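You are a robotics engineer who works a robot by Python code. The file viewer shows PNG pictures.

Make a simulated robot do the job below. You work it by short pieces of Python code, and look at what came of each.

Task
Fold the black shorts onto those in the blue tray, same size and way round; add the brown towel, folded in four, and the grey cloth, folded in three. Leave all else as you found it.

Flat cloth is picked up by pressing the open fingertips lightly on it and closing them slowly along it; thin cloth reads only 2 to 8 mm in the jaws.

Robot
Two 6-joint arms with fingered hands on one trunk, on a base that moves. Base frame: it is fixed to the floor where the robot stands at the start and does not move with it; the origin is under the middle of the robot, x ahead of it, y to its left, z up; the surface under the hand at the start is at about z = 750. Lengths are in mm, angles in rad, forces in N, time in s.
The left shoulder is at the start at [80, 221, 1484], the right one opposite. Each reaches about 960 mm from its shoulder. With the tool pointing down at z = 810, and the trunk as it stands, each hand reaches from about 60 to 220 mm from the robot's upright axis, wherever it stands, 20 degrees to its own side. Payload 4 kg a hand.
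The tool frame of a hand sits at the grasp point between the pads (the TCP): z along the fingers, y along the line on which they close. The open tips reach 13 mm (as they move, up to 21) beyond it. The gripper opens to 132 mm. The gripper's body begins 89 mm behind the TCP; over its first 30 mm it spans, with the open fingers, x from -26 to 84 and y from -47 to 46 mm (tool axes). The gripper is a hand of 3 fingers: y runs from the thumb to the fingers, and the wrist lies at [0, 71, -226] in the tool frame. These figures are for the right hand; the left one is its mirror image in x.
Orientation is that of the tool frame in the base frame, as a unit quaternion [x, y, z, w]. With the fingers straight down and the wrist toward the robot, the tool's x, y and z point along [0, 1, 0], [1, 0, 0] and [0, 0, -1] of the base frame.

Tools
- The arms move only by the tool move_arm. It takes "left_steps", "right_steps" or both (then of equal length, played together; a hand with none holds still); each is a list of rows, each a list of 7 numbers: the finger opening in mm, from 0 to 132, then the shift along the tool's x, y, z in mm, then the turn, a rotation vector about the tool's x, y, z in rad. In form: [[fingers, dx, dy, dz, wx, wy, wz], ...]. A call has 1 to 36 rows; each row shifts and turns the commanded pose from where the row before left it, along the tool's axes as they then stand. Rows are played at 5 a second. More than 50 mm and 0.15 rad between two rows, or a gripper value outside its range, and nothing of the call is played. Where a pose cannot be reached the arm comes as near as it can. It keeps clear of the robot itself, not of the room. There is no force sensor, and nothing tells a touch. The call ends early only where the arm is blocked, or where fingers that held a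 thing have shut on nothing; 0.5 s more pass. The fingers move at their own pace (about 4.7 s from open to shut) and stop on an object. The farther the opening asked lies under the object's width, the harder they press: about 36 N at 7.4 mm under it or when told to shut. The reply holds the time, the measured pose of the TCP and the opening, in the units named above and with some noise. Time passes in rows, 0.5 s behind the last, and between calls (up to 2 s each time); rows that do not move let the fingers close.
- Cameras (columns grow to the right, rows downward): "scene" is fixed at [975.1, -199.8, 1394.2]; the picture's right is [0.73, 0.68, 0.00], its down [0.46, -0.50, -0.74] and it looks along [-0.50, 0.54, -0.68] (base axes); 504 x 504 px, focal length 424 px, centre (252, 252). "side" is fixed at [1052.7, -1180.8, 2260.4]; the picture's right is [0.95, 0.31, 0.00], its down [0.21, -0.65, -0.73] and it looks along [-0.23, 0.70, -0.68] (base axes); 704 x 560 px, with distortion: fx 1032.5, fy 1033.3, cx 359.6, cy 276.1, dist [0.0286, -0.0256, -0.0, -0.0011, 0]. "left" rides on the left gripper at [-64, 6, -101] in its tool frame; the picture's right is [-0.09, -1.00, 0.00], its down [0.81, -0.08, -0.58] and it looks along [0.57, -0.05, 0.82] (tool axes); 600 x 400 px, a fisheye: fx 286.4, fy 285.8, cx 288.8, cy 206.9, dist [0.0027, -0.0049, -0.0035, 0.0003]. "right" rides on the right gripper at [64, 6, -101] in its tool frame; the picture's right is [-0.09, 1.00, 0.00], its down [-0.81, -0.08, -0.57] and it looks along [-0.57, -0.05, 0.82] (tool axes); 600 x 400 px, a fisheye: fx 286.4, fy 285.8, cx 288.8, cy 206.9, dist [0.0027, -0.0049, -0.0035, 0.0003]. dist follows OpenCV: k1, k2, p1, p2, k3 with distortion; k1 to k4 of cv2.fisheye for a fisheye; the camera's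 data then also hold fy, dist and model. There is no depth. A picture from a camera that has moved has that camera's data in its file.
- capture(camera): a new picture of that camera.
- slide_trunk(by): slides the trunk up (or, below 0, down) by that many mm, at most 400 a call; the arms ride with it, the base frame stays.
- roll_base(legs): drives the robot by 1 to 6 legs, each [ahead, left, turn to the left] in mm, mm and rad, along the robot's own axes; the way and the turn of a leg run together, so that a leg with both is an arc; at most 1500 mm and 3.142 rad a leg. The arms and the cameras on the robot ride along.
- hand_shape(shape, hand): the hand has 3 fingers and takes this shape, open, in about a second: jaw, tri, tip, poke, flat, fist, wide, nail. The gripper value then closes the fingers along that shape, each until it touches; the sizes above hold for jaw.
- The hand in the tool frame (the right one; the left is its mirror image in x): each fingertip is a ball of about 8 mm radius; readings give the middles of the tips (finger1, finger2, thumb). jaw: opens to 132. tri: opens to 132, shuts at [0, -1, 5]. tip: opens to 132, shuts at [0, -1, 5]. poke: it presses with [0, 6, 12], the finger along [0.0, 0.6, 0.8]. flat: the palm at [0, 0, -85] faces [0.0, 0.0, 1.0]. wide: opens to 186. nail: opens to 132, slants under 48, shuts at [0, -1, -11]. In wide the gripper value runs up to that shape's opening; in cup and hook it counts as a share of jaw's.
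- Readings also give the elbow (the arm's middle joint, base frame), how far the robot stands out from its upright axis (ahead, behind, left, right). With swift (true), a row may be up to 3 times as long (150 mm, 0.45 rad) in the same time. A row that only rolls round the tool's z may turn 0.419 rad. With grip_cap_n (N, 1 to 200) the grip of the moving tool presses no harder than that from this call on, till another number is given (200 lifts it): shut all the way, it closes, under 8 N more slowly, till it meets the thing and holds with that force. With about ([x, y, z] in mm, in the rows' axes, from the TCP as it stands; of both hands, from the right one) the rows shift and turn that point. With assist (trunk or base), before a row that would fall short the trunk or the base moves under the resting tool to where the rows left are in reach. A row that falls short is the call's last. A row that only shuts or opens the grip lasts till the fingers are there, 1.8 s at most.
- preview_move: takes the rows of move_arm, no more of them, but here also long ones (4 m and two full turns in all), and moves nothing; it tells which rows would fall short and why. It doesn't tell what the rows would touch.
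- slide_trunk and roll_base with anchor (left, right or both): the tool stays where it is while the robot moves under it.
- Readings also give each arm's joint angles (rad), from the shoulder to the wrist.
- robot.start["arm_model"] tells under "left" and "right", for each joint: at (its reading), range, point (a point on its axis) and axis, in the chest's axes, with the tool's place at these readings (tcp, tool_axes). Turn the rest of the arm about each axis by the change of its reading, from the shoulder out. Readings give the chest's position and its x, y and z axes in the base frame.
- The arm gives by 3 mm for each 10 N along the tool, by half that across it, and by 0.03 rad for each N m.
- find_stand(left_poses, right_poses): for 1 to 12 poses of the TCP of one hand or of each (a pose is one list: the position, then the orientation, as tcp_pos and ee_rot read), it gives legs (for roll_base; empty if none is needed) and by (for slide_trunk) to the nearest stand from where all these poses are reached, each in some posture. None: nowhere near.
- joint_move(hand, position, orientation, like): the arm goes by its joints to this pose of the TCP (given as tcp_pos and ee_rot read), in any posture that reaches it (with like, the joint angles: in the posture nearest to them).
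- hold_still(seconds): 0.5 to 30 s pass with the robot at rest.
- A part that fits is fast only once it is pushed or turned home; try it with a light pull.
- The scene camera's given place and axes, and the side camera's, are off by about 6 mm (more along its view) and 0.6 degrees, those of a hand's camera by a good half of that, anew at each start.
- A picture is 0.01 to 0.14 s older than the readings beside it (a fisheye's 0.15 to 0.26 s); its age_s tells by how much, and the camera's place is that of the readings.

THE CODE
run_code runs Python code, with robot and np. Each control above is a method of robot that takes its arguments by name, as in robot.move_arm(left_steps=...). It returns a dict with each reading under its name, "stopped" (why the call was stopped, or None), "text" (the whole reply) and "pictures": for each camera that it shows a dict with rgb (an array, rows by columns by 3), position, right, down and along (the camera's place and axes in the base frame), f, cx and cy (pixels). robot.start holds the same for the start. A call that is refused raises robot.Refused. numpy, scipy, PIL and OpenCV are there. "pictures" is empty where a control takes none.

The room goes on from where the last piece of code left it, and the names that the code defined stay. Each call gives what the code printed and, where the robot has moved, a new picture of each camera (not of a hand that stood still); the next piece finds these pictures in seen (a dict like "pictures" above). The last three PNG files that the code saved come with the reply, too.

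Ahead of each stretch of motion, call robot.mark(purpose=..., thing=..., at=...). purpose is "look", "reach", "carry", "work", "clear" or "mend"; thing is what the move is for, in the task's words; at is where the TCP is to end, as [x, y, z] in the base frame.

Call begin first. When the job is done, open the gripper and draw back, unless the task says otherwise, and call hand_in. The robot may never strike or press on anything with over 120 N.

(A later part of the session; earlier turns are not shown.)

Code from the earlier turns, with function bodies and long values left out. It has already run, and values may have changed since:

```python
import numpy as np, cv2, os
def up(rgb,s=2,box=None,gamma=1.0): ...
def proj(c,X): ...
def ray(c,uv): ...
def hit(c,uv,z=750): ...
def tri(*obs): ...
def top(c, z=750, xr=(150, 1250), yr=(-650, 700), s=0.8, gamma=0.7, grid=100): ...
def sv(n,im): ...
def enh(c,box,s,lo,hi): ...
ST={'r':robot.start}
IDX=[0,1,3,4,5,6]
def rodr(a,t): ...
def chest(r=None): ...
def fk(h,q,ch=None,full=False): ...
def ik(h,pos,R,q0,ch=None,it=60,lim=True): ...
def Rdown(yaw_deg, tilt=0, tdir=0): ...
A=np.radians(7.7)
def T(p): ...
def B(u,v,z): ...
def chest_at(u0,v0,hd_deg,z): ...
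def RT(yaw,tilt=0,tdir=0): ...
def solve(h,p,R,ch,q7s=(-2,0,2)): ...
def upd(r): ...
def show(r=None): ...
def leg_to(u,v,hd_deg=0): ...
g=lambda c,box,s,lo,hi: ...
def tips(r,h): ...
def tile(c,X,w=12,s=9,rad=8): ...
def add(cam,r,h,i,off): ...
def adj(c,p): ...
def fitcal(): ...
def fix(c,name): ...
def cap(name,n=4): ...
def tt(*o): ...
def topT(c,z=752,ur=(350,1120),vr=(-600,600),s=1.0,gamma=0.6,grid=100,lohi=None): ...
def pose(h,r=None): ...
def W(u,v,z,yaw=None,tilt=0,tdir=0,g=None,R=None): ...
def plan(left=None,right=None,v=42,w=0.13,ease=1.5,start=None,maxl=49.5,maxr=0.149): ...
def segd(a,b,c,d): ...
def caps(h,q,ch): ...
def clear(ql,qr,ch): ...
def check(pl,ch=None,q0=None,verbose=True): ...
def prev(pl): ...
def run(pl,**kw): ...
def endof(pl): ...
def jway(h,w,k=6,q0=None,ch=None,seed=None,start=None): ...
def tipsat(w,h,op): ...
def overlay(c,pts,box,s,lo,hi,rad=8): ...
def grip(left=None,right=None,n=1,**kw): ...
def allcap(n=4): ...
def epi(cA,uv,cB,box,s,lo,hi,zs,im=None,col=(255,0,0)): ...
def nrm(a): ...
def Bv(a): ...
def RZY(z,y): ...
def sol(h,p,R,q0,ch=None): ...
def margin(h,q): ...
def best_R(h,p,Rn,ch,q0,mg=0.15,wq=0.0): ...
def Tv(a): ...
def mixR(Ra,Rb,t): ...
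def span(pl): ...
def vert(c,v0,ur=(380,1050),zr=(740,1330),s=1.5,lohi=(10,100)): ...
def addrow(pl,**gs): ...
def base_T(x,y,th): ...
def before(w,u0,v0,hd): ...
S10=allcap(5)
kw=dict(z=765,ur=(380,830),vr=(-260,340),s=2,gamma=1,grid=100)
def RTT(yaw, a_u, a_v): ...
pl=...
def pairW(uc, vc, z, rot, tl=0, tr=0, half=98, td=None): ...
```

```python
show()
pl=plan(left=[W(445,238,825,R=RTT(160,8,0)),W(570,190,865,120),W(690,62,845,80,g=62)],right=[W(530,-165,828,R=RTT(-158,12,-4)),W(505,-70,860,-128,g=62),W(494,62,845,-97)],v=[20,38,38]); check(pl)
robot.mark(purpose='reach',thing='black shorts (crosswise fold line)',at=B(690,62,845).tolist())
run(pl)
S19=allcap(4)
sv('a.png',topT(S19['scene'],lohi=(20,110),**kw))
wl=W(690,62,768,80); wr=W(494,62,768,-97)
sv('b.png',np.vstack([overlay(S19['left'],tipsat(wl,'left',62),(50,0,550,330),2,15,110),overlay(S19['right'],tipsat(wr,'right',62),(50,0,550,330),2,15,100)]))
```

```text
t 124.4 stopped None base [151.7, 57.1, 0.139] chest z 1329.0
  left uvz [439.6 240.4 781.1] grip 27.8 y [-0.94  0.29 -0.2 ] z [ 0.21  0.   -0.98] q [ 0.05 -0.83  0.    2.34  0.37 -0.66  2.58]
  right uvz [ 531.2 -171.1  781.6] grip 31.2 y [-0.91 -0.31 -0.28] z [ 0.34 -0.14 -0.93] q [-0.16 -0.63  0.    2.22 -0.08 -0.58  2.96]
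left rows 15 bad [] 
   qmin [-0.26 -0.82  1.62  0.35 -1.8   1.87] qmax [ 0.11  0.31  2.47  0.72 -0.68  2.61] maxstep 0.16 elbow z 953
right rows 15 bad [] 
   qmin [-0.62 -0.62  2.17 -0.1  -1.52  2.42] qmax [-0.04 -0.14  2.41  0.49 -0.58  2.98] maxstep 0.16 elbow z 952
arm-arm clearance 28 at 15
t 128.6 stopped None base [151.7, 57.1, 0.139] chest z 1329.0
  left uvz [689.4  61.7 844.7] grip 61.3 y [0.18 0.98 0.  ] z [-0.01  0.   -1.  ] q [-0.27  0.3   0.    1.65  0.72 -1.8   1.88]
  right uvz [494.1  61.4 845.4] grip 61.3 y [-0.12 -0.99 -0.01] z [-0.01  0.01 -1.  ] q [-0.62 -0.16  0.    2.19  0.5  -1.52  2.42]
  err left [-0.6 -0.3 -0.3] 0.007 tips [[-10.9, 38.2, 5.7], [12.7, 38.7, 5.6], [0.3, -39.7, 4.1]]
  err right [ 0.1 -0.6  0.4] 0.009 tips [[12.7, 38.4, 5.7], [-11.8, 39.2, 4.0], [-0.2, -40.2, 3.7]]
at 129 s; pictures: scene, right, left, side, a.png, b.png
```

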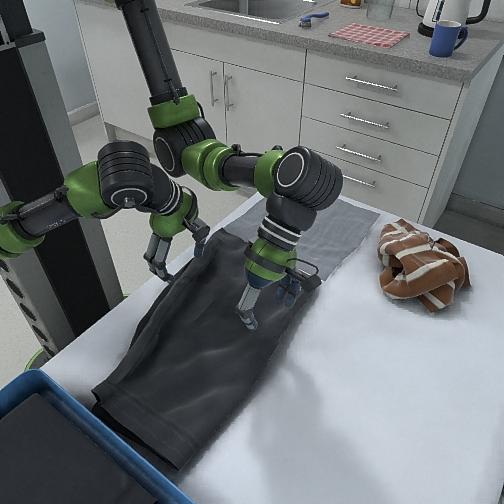

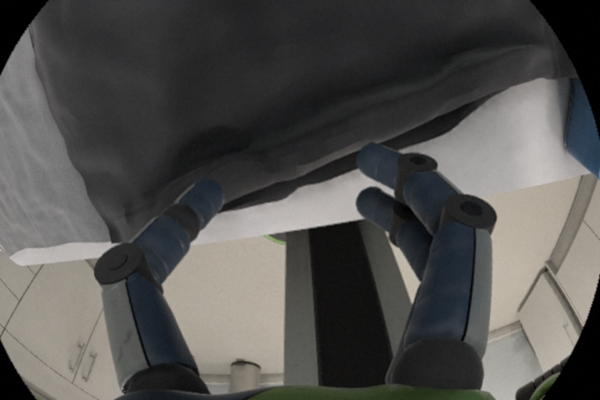

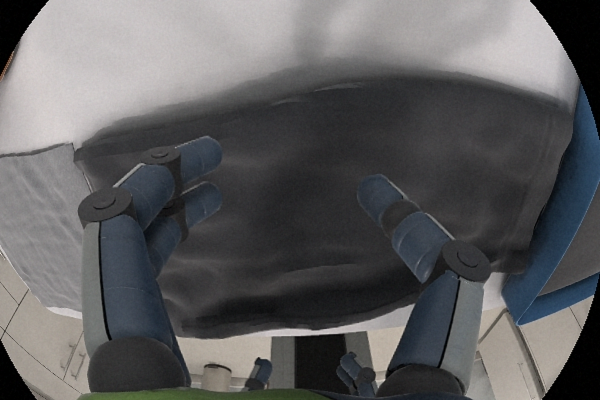

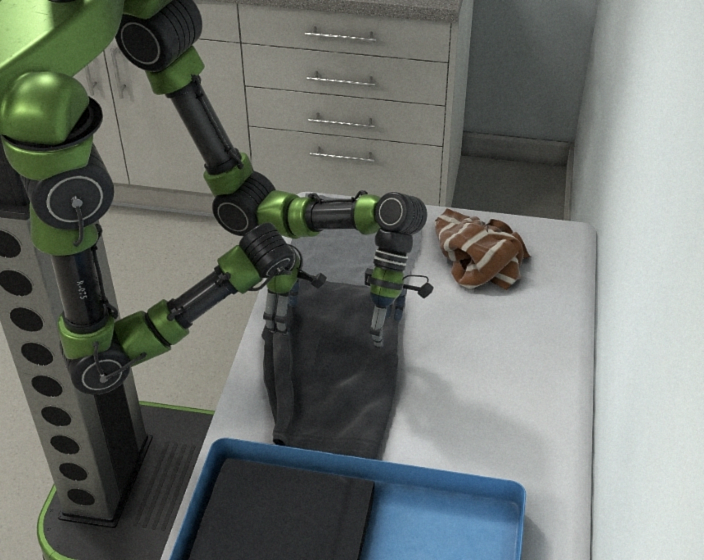

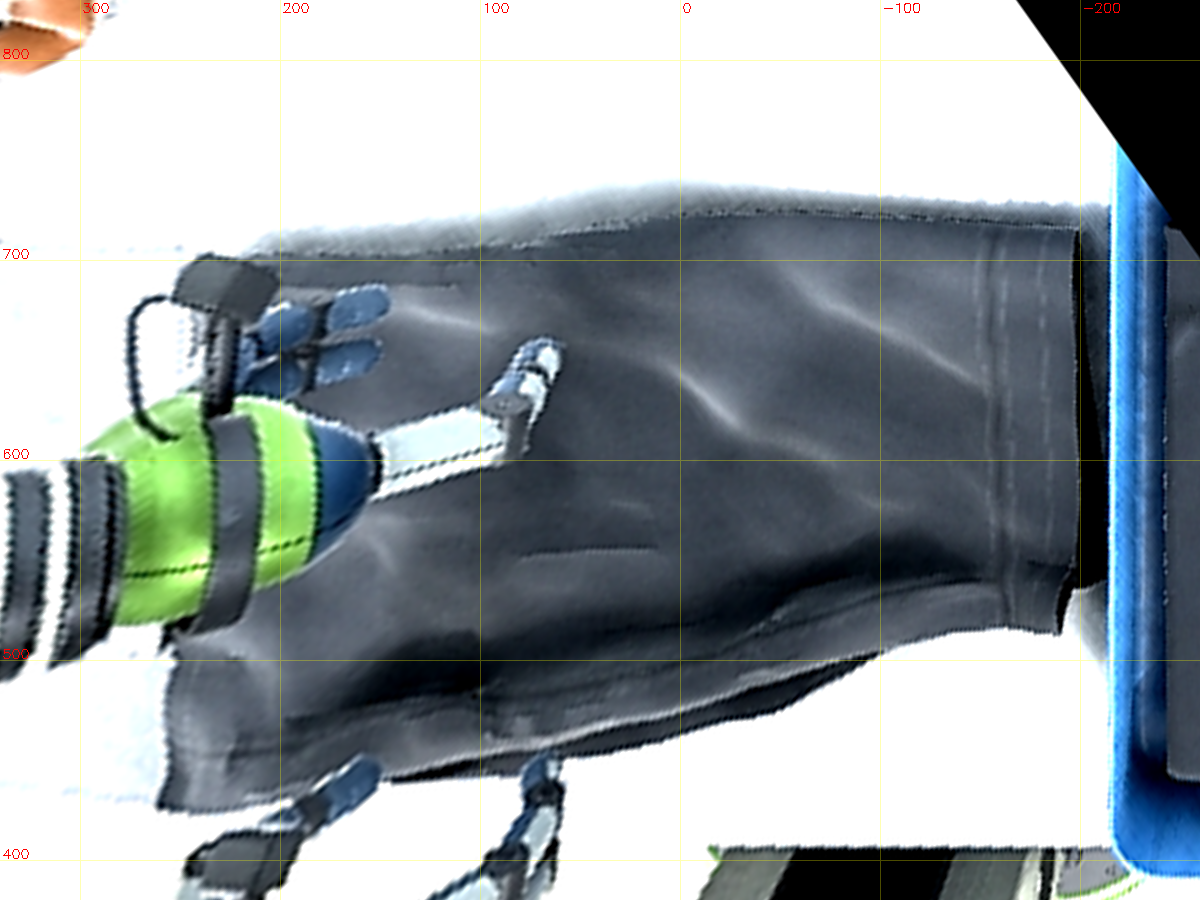

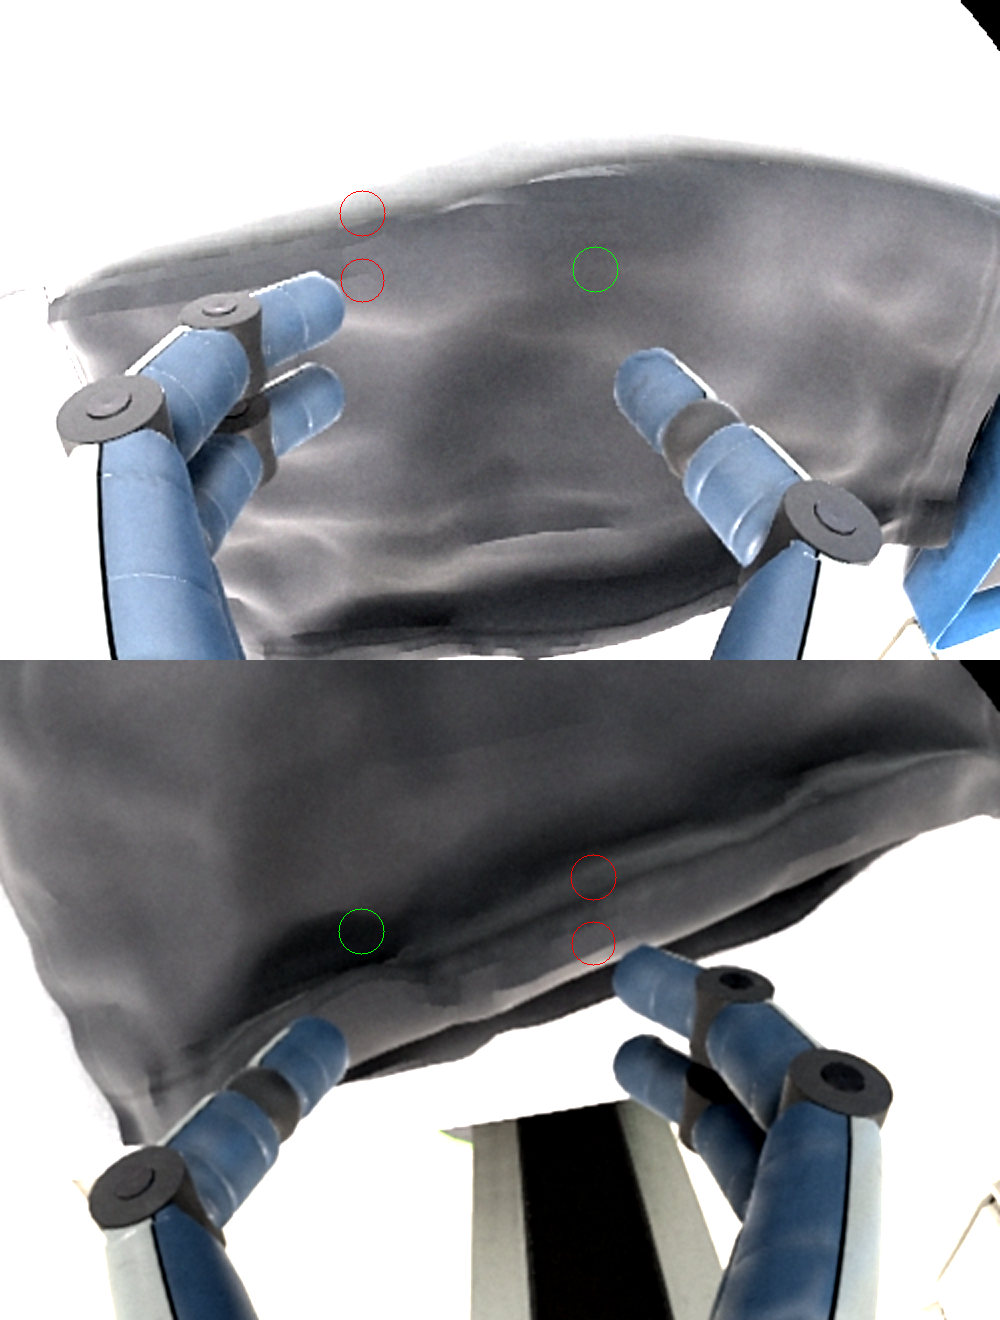

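```python
robot.mark(purpose='reach',thing='black shorts (crosswise fold line)',at=B(672,62,765).tolist())
pl=plan(left=[W(674,62,800,86),W(672,62,764.5,86)],right=[W(491,62,800,-97),W(490,62,764.5,-97)],v=[25,12]); check(pl); run(pl)
grip(left=0,right=0,n=2)
S20=allcap(2)
sv('a.png',np.hstack([enh(S20['left'],(150,20,450,320),2.3,15,100),enh(S20['right'],(150,20,450,320),2.3,10,90)]))
```

```text
left rows 7 bad [] 
   qmin [-0.27  0.2   1.54  0.68 -1.8   1.83] qmax [-0.26  0.31  1.63  0.72 -1.57  1.89] maxstep 0.07 elbow z 970
right rows 7 bad [] 
   qmin [-0.63 -0.21  1.99  0.49 -1.52  2.32] qmax [-0.62 -0.15  2.18  0.5  -1.3   2.42] maxstep 0.06 elbow z 952
arm-arm clearance 28 at 0
t 130.5 stopped None base [151.8, 57.1, 0.139] chest z 1329.3
  left uvz [672.9  61.7 767.7] grip 61.5 y [0.07 1.   0.  ] z [ 0.01  0.   -1.  ] q [-0.28  0.2   0.    1.56  0.68 -1.58  1.84]
  right uvz [491.3  62.  767.8] grip 61.6 y [-0.12 -0.99  0.  ] z [ 0.01 -0.   -1.  ] q [-0.64 -0.21  0.    2.01  0.5  -1.31  2.32]
  err left [ 0.9 -0.3  3.2] 0.007 tips [[-11.7, 38.8, 5.4], [11.3, 38.9, 4.7], [0.3, -39.7, 4.1]]
  err right [1.3 0.  3.3] 0.007 tips [[11.8, 39.2, 4.9], [-11.8, 39.2, 4.0], [-0.2, -40.2, 3.7]]
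t 135.1 stopped None base [151.7, 57.1, 0.139] chest z 1329.1
  left uvz [672.4  61.5 766.5] grip 7.9 y [ 0.07  1.   -0.  ] z [ 0.01 -0.   -1.  ] q [-0.28  0.2   0.    1.55  0.68 -1.58  1.83]
  right uvz [491.2  61.5 767.3] grip 16.1 y [-0.12 -0.99  0.  ] z [ 0. -0. -1.] q [-0.63 -0.21  0.    2.01  0.5  -1.31  2.31]
  tips [[[-12.0, -1.6, 3.9], [12.0, -0.3, 2.9], [-0.2, -17.4, 2.2]], [[12.0, 13.7, 1.4], [-12.2, 9.9, 3.5], [-0.3, -7.1, 0.0]]]
at 136 s; pictures: scene, right, left, side, a.png
```

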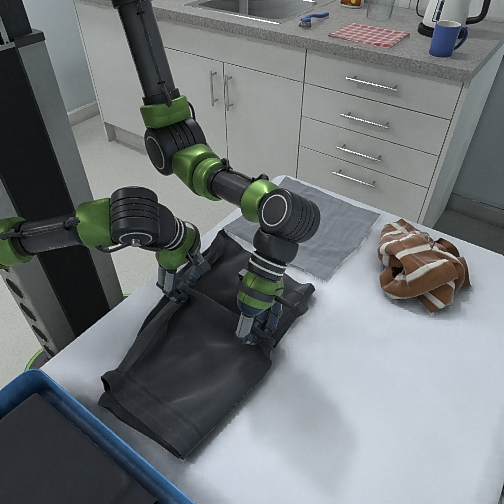

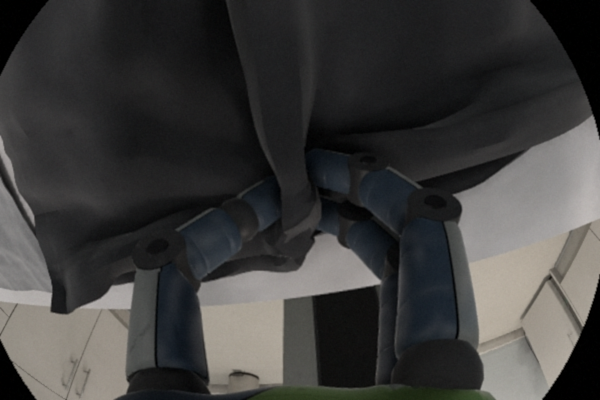

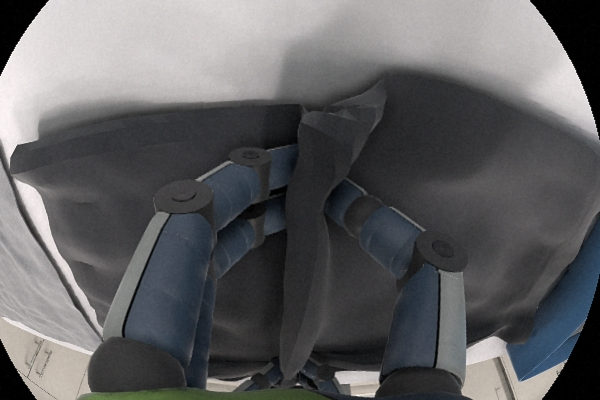

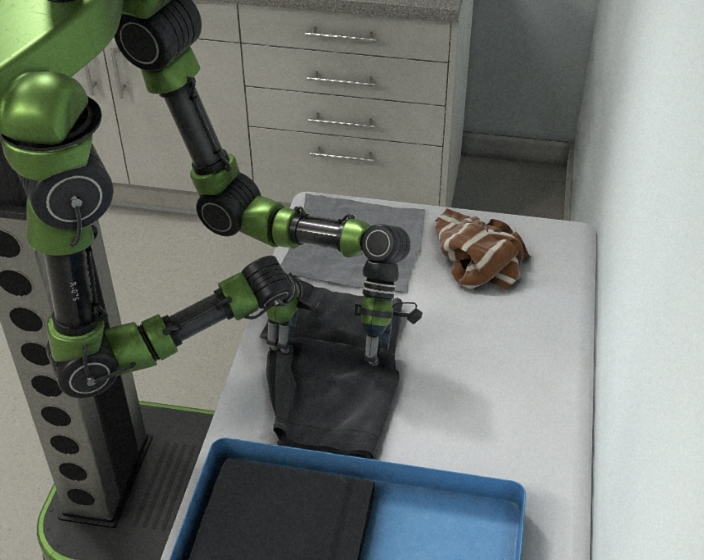

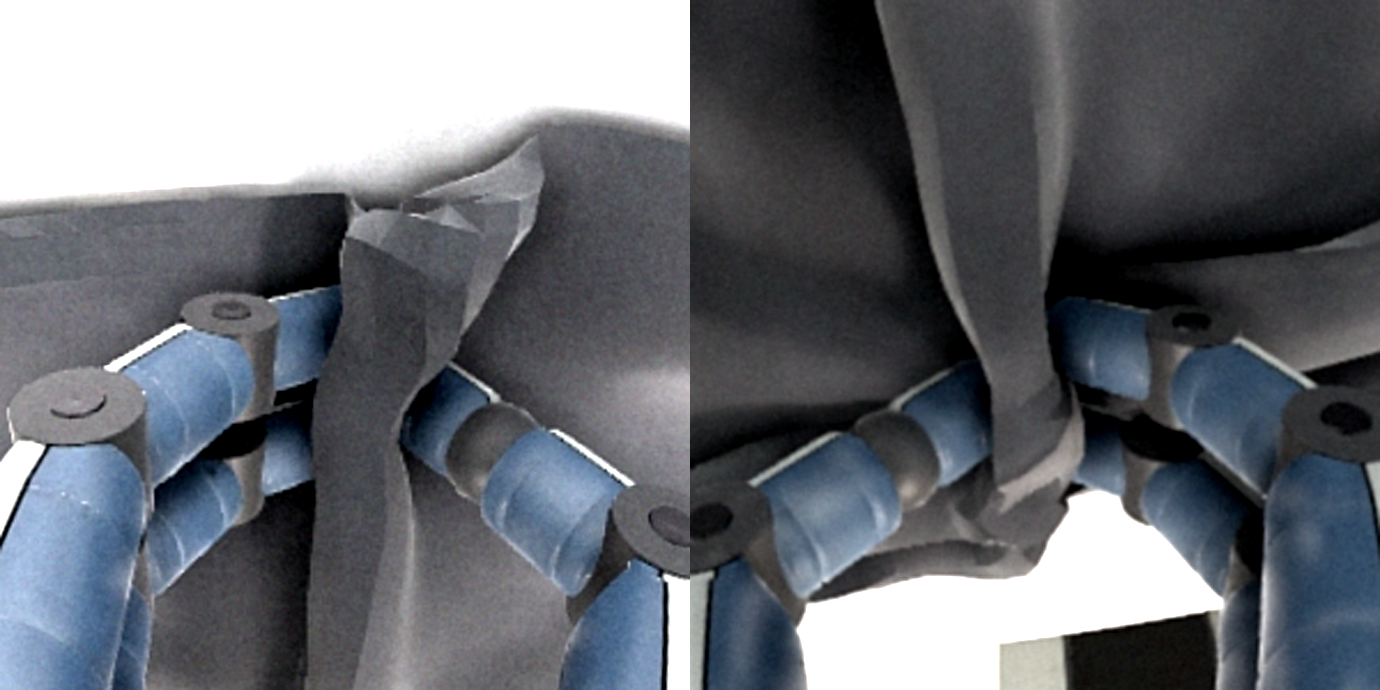

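```python
robot.mark(purpose='carry',thing='black shorts (onto those in the tray)',at=B(480,-286,810).tolist())
r=upd(robot.slide_trunk(by=171)); show()
stand=(150,-440,35); ch=chest(); chT=chest_at(*stand,1500)
ql,RLa,_,al=best_R('left',B(745,-286,1090),RT(160,24,0),chT,[0,.3,0,1.8,.3,-1.4,2.7],.12); qr,RRa,_,ar=best_R('right',B(745,-467,1090),RT(-12,40,0),chT,[0,.3,0,1.8,.3,-1.8,.6],.12)
eL=before((B(745,-286,1090),RLa,None),*stand); eR=before((B(745,-467,1090),RRa,None),*stand); print(T(eL[0]),T(eR[0]),al,ar)
c0=(pose('left')[0]+pose('right')[0])/2; c1=(eL[0]+eR[0])/2; half=np.linalg.norm(pose('left')[0]-pose('right')[0])/2
ql=np.array(ST['r']['left_joint angles']); qr=np.array(ST['r']['right_joint angles']); wl=[];wr=[]
for t,z in [(0.08,1020),(0.35,1072),(0.68,1088)]:
    c=c0+(c1-c0)*t; c[2]=z; a=A+np.radians(55*t); d=np.array([np.cos(a),np.sin(a),0])*half
    ql,Rl,el,al=best_R('left',c+d,mixR(pose('left')[1],eL[1],t),ch,ql,.12); qr,Rr,er,ar=best_R('right',c-d,mixR(pose('right')[1],eR[1],t),ch,qr,.12); print(round(al),round(ar))
    wl.append((c+d,Rl,None)); wr.append((c-d,Rr,None))
pl=plan(left=wl+[eL],right=wr+[eR],v=26,w=.1,ease=2.5); check(pl); span(pl); prev(pl)
```

```text
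t 138.7 stopped None base [151.7, 57.1, 0.139] chest z 1499.8
  left uvz [673.1  62.  934. ] grip 7.5 y [0.07 1.   0.  ] z [ 0.  0. -1.] q [-0.28  0.2   0.    1.55  0.68 -1.57  1.83]
  right uvz [491.3  61.6 935. ] grip 15.1 y [-0.12 -0.99  0.  ] z [-0. -0. -1.] q [-0.63 -0.22  0.    2.    0.5  -1.3   2.31]
[ 734.7 -176.2 1090. ] [ 631.6 -325.  1090. ] 3.265295829977205e-14 12.465546386460128
0 0
0 3
0 9
left rows 22 bad [] 
   qmin [-0.7   0.2   1.53  0.18 -1.68  1.82] qmax [-0.27  0.38  1.77  0.69 -0.9   2.8 ] maxstep 0.07 elbow z 1141
right rows 22 bad [] 
   qmin [-0.63 -0.26  1.99  0.08 -1.95  0.53] qmax [ 0.29 -0.17  2.45  0.5  -1.3   2.34] maxstep 0.15 elbow z 1124
arm-arm clearance 31 at 2
span [182, 182, 182, 182, 182, 182, 182, 182, 182, 182, 182, 182, 182, 182, 182, 182, 182, 182, 181, 181, 181, 181, 181]
every row is in reach
left fingertips at the last pose, as now bent (base frame): [[762.0, -69.0, 1090.0], [744.0, -85.0, 1087.0], [763.0, -89.0, 1097.0]]
right fingertips at the last pose, as now bent (base frame): [[680.0, -235.0, 1103.0], [667.0, -254.0, 1094.0], [664.0, -234.0, 1087.0]]
at 139 s; pictures: scene, right, left, side
```

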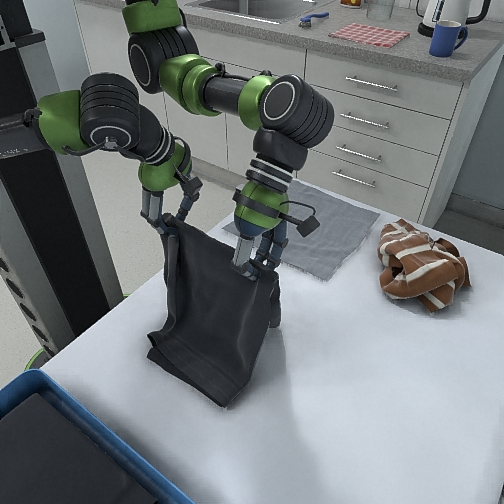

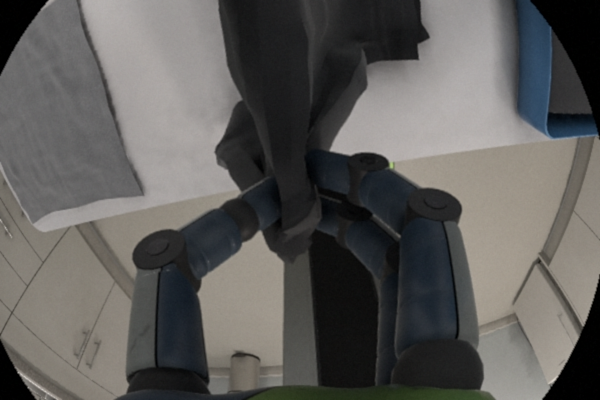

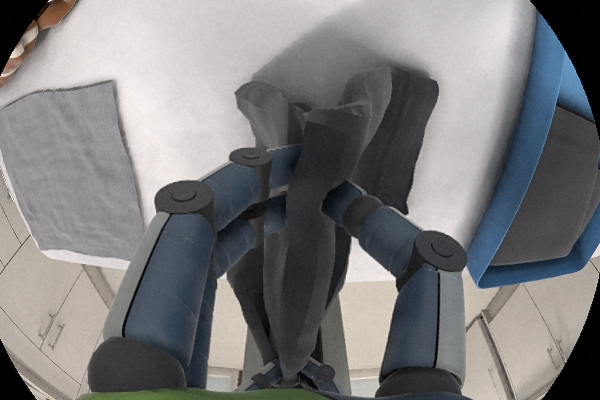

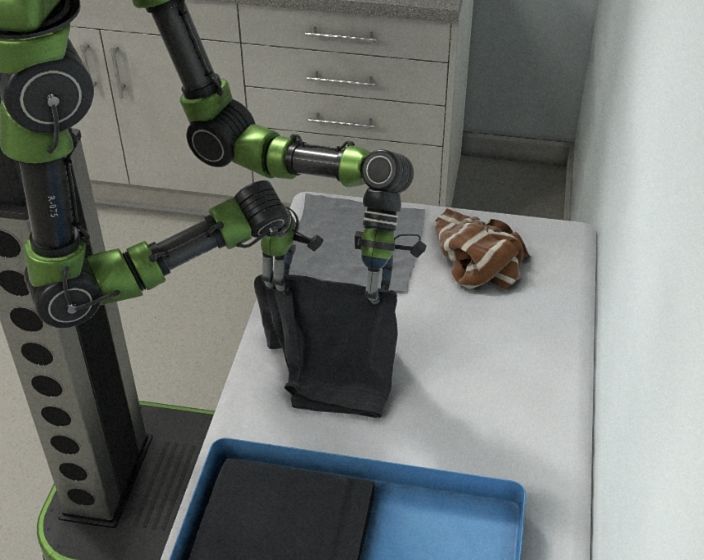

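```python
run(pl)
r=upd(robot.roll_base(legs=[leg_to(*stand)])); show()
for i in range(6): cap('scene',1)
S21=allcap(3)
sv('a.png',enh(S21['side'],(200,250,530,560),3.2,10,110)); sv('b.png',np.vstack([enh(S21['left'],(0,0,600,400),1.7,10,130),enh(S21['right'],(0,0,600,400),1.7,10,110)]))
```

```text
t 144.3 stopped None base [151.7, 57.1, 0.139] chest z 1499.8
  left uvz [ 735.5 -177.  1090.7] grip 7.0 y [-0.51  0.77 -0.38] z [ 0.34 -0.23 -0.91] q [-0.71  0.38  0.    1.61  0.17 -0.9   2.81]
  right uvz [ 629.8 -325.5 1091.2] grip 14.2 y [ 0.34 -0.56  0.76] z [ 0.66 -0.43 -0.61] q [ 0.3  -0.18  0.    2.35  0.12 -1.89  0.53]
  err left [ 0.8 -0.8  0.7] 0.003 tips [[-12.0, -1.6, 3.9], [11.7, -1.5, 2.9], [0.4, -16.8, 2.1]]
  err right [-1.8 -0.6  1.2] 0.007 tips [[12.1, 13.5, 2.2], [-12.2, 9.9, 3.5], [-0.1, -6.1, -2.1]]
t 147.5 stopped None base [208.2, -414.3, 0.751] chest z 1499.8
  left uvz [ 743.1 -277.2 1090.7] grip 7.3 y [-0.86  0.33 -0.38] z [ 0.41  0.   -0.91] q [-0.7   0.38  0.    1.61  0.18 -0.9   2.81]
  right uvz [ 742.7 -459.6 1091.2] grip 14.1 y [ 0.6  -0.26  0.76] z [ 0.79  0.03 -0.61] q [ 0.3  -0.18  0.    2.35  0.12 -1.89  0.54]
at 149 s; pictures: scene, right, left, side, a.png, b.png
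```

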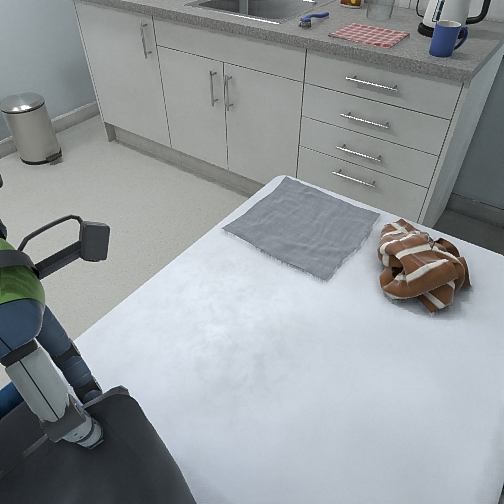

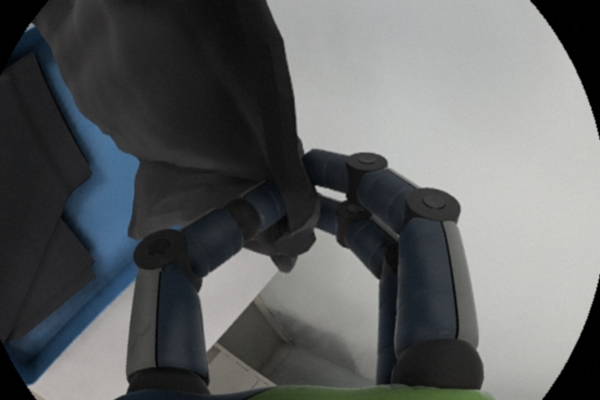

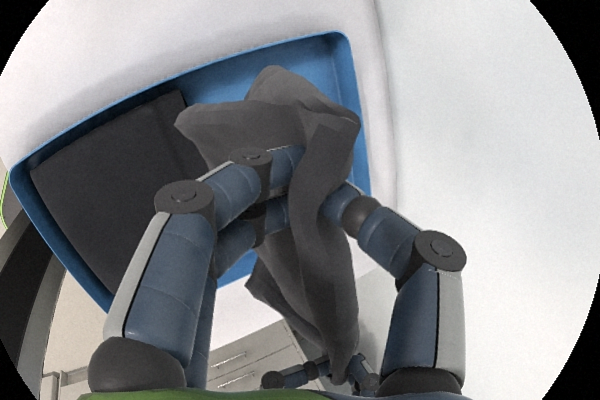

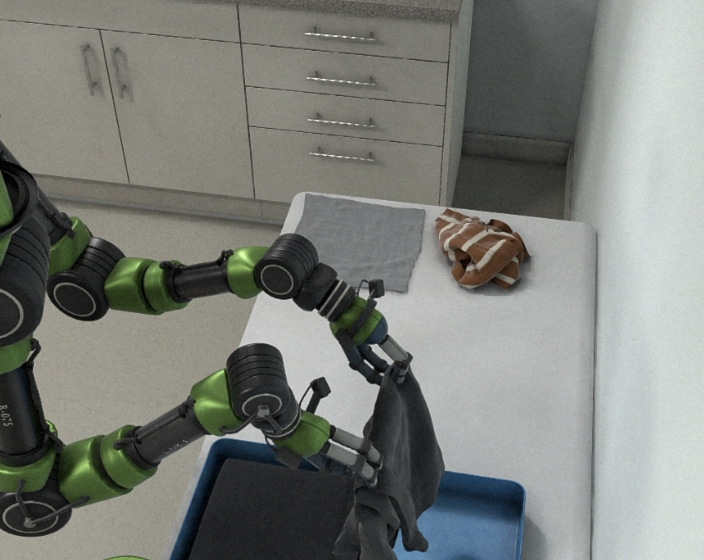

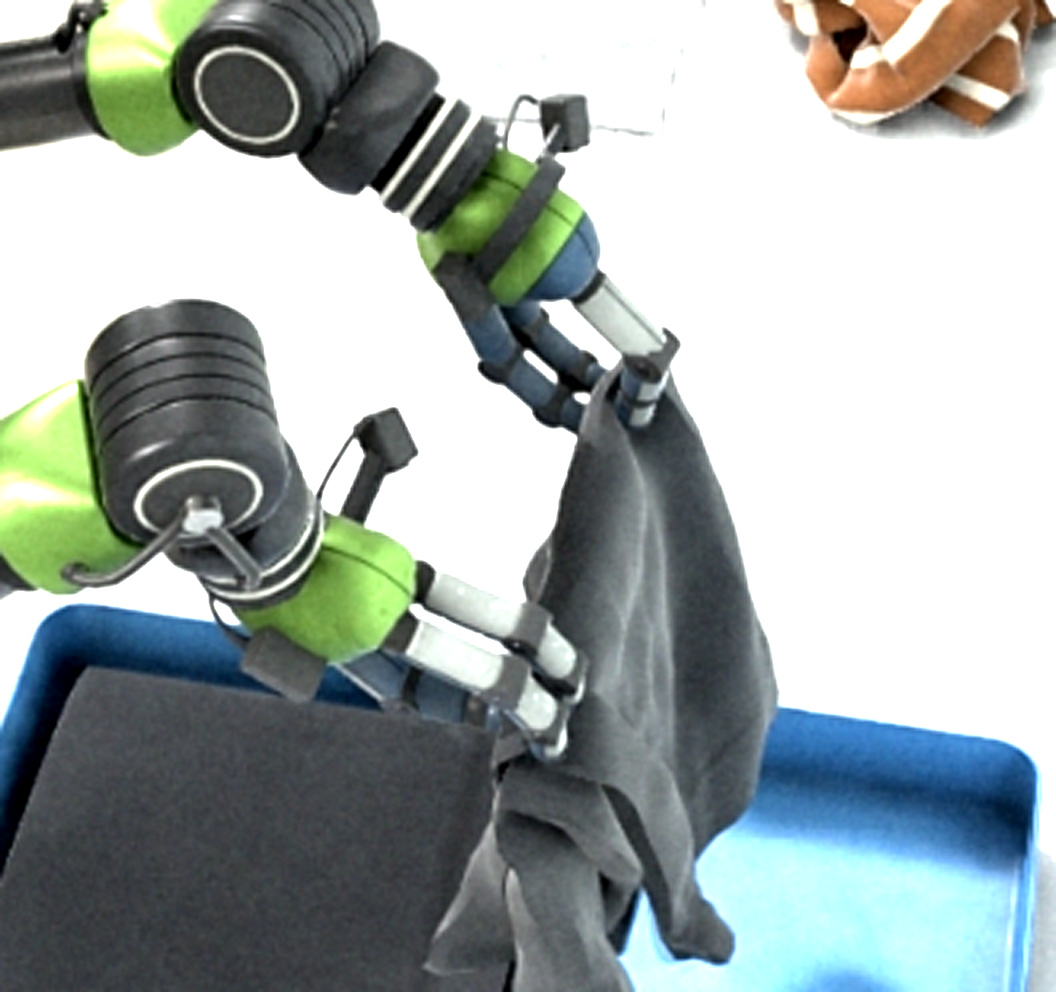

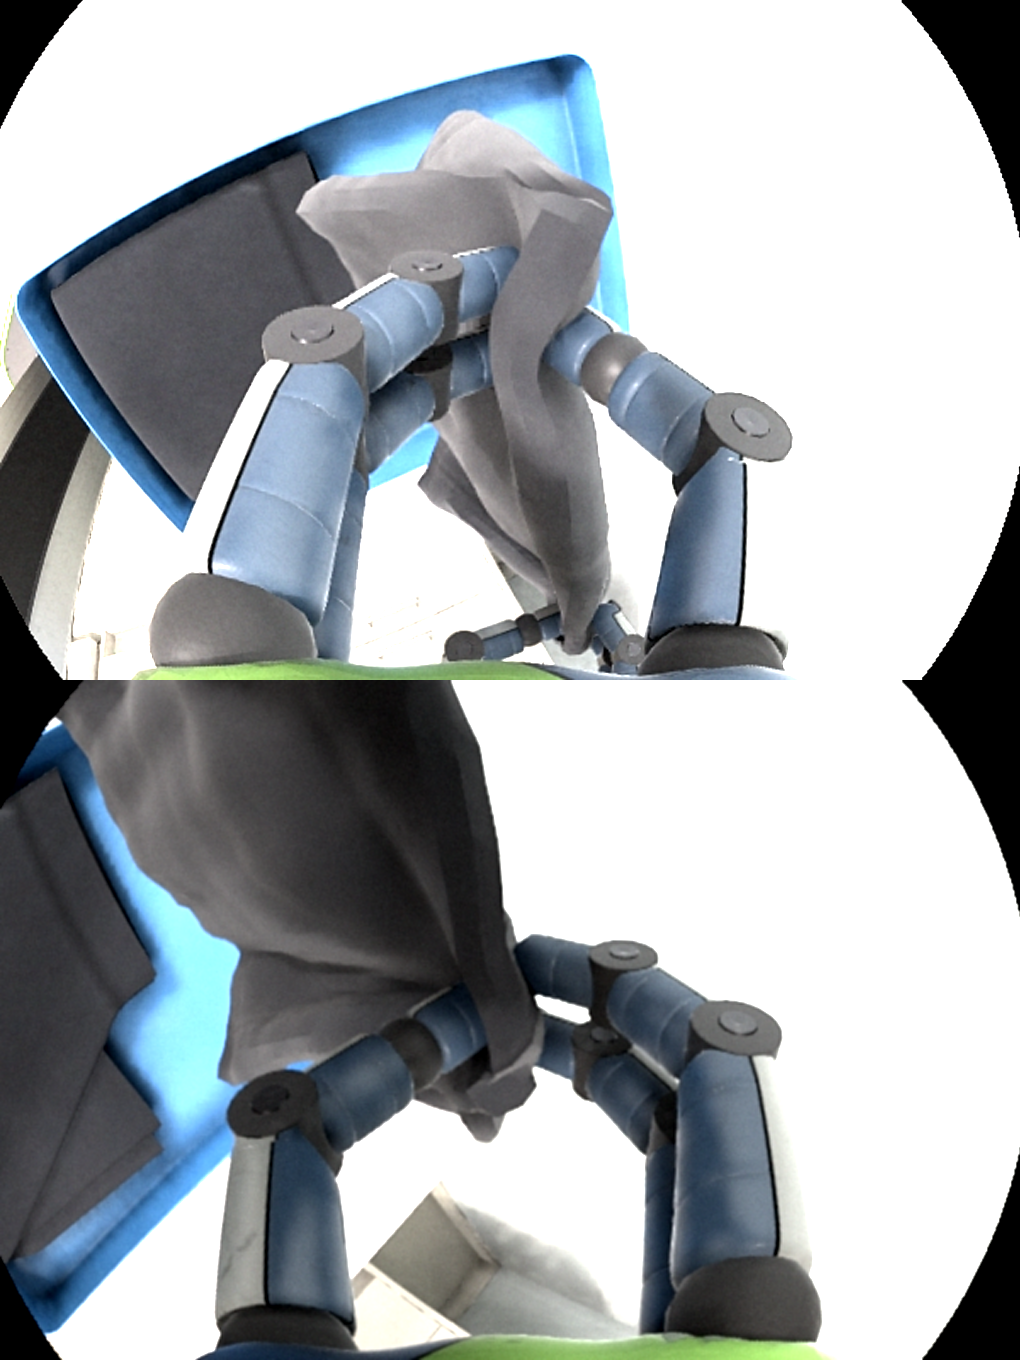

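```python
l,r_,d=S21['left'],S21['right'],S21['side']
print('hem inner',tt((l,(175,123)),(d,(364.5,431))))
print('hem outer',tt((l,(246.5,284)),(r_,(129,233)),(d,(333,552))))
print('waist fold end',[T(hit(l,(272,66),z)).round().tolist() for z in (840,860,900)],[T(hit(d,(443,467),z)).round().tolist() for z in (840,860,900)], tt((l,(272,66)),(d,(443,467))))
print('waist corner',[T(hit(d,(428,546),z)).round().tolist() for z in (840,860,880)])
print('sample FL',tt((l,(180,89.5)),(S10['side'],(373.5,481.5))),'NL',tt((l,(30,172)),(d,(227.5,459))))
print('sample waistFR',T(hit(r_,(91,174),772)),'hemFR',T(hit(r_,(94,272),772)))
sv('a.png',topT(l,775,(400,1000),(-620,-180),1.8,.8,50))
```

```text
hem inner (array([ 706.1, -261.4,  932.1]), array([0.1, 0.1]))
hem outer (array([ 699.4, -485.2,  922. ]), array([1.9, 2.2, 1.6]))
waist fold end [[838.0, -253.0, 840.0], [831.0, -251.0, 860.0], [817.0, -247.0, 900.0]] [[837.0, -241.0, 840.0], [838.0, -256.0, 860.0], [839.0, -286.0, 900.0]] (array([ 835.7, -251.4,  852. ]), array([2., 2.]))
waist corner [[832.0, -397.0, 840.0], [832.0, -410.0, 860.0], [833.0, -423.0, 880.0]]
sample FL (array([ 721.5, -247. ,  779.1]), array([1.8, 1.8])) NL (array([ 459.1, -246.1,  778.7]), array([2.2, 2.2]))
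sample waistFR [ 718.  -438.8  772. ] hemFR [ 638.7 -544.8  772. ]
at 149 s; pictures: a.png
```

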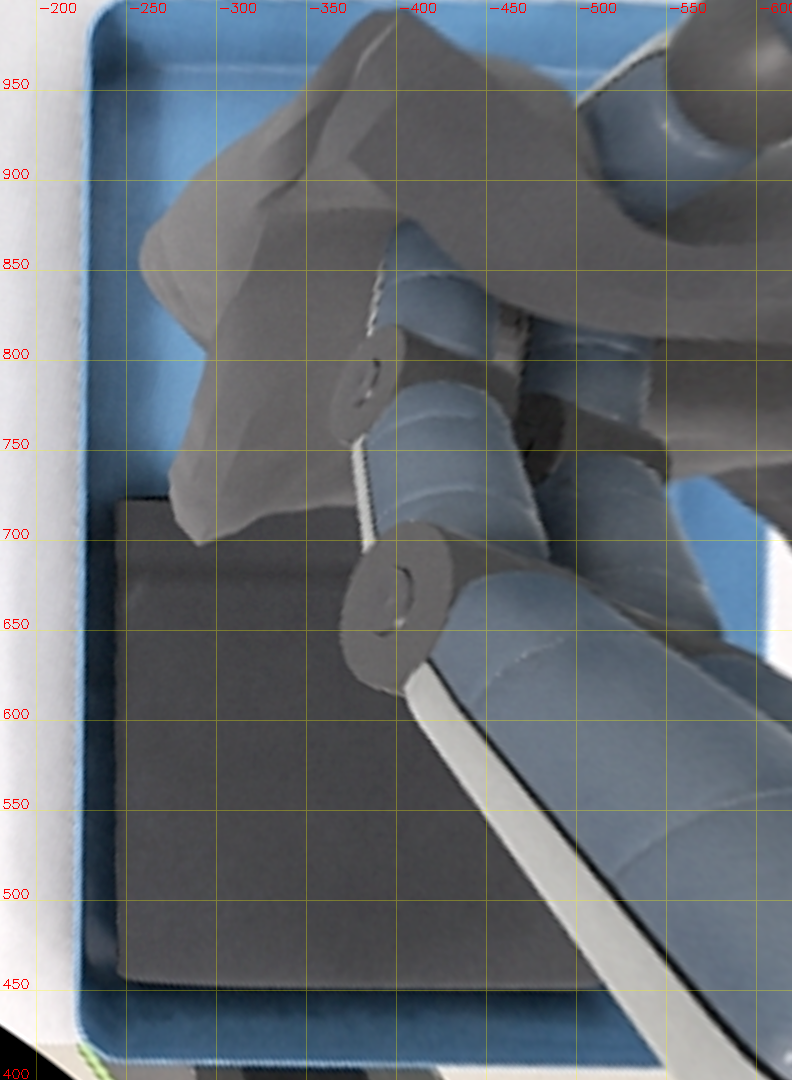

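```python
ch=chest(); ql=np.array(ST['r']['left_joint angles']); qr=np.array(ST['r']['right_joint angles']); wl=[];wr=[]
for u,z,tl,tr in [(730,1010,34,48),(708,946,38,45),(660,936,38,42),(605,915,32,34),(545,876,22,22),(498,840,8,8),(476,826,0,1)]:
    a=W(u,-283,z,161,tl,0); b=W(u,-465,z,-12,tr,0)
    ql,Rl,el,al=best_R('left',a[0],a[1],ch,ql,.1); qr,Rr,er,ar=best_R('right',b[0],b[1],ch,qr,.1); print(u,z,round(al),round(ar))
    wl.append((a[0],Rl,None)); wr.append((b[0],Rr,None))
pl=plan(left=wl,right=wr,v=[26,20,18,22,22,18,12],w=.1,ease=2); check(pl); prev(pl)
```

```text
730 1010 0 0
708 946 0 0
660 936 0 0
605 915 0 0
545 876 0 0
498 840 0 0
476 826 0 3
left rows 23 bad [] 
   qmin [-0.77 -0.17  1.4   0.17 -0.9   2.42] qmax [-0.7   0.38  1.66  0.5  -0.21  2.88] maxstep 0.13 elbow z 1123
right rows 23 bad [] 
   qmin [ 0.14 -0.48  1.86  0.08 -1.91  0.51] qmax [ 0.29 -0.18  2.34  0.42 -1.61  0.72] maxstep 0.05 elbow z 1124
arm-arm clearance 52 at 6
every row is in reach
left fingertips at the last pose, as now bent (base frame): [[513.0, -206.0, 822.0], [508.0, -230.0, 823.0], [527.0, -221.0, 824.0]]
right fingertips at the last pose, as now bent (base frame): [[548.0, -387.0, 825.0], [543.0, -411.0, 822.0], [528.0, -398.0, 826.0]]
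at 149 s; pictures: scene, side
```

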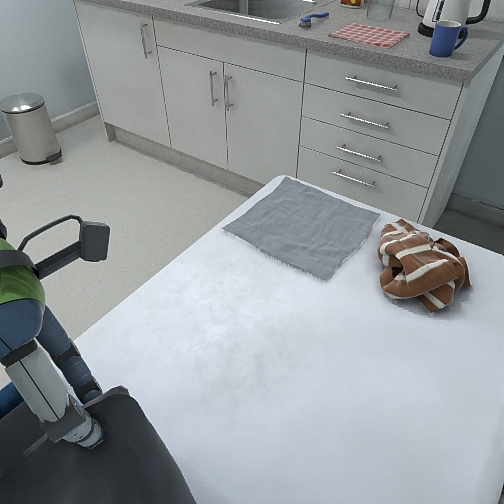

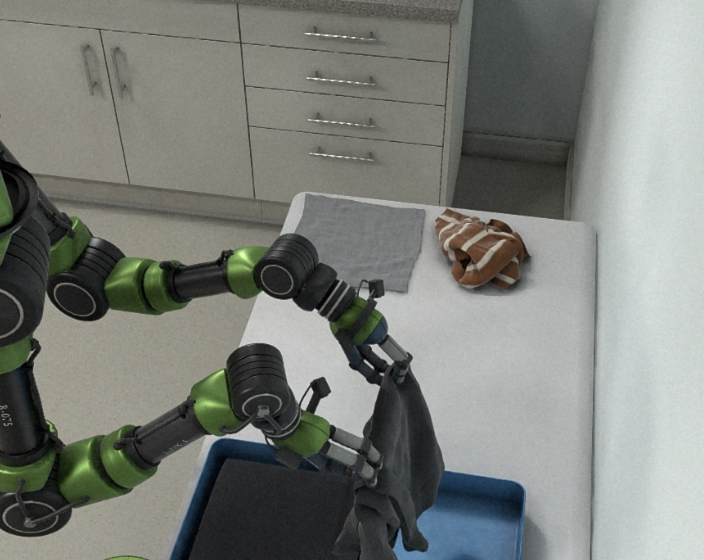

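```python
pl=plan(left=wl[:4],right=wr[:4],v=[26,20,18,20],w=.1,ease=2); run(pl)
S22=allcap(2)
sv('a.png',enh(S22['side'],(200,330,500,560),3.6,10,100)); sv('b.png',np.vstack([enh(S22['left'],(0,0,600,400),1.7,10,130),enh(S22['right'],(0,0,600,400),1.7,10,110)]))
```

```text
t 152.6 stopped None base [208.3, -414.5, 0.751] chest z 1499.8
  left uvz [ 605.7 -284.4  915. ] grip 7.3 y [-0.8   0.33 -0.5 ] z [ 0.53 -0.   -0.85] q [-0.76 -0.09  0.    1.62  0.27 -0.3   2.67]
  right uvz [ 605.2 -466.1  914.7] grip 13.9 y [ 0.81 -0.21  0.55] z [ 0.56 -0.   -0.83] q [ 0.17 -0.46  0.    2.12  0.16 -1.68  0.63]
  err left [ 0.7 -1.4  0. ] 0.004 tips [[-12.0, -1.6, 3.9], [11.6, -0.4, 3.1], [0.4, -16.8, 2.1]]
  err right [ 0.2 -1.1 -0.3] 0.002 tips [[11.8, 13.1, 2.1], [-12.2, 9.9, 3.5], [-0.3, -7.1, 0.3]]
at 153 s; pictures: scene, right, left, side, a.png, b.png
```

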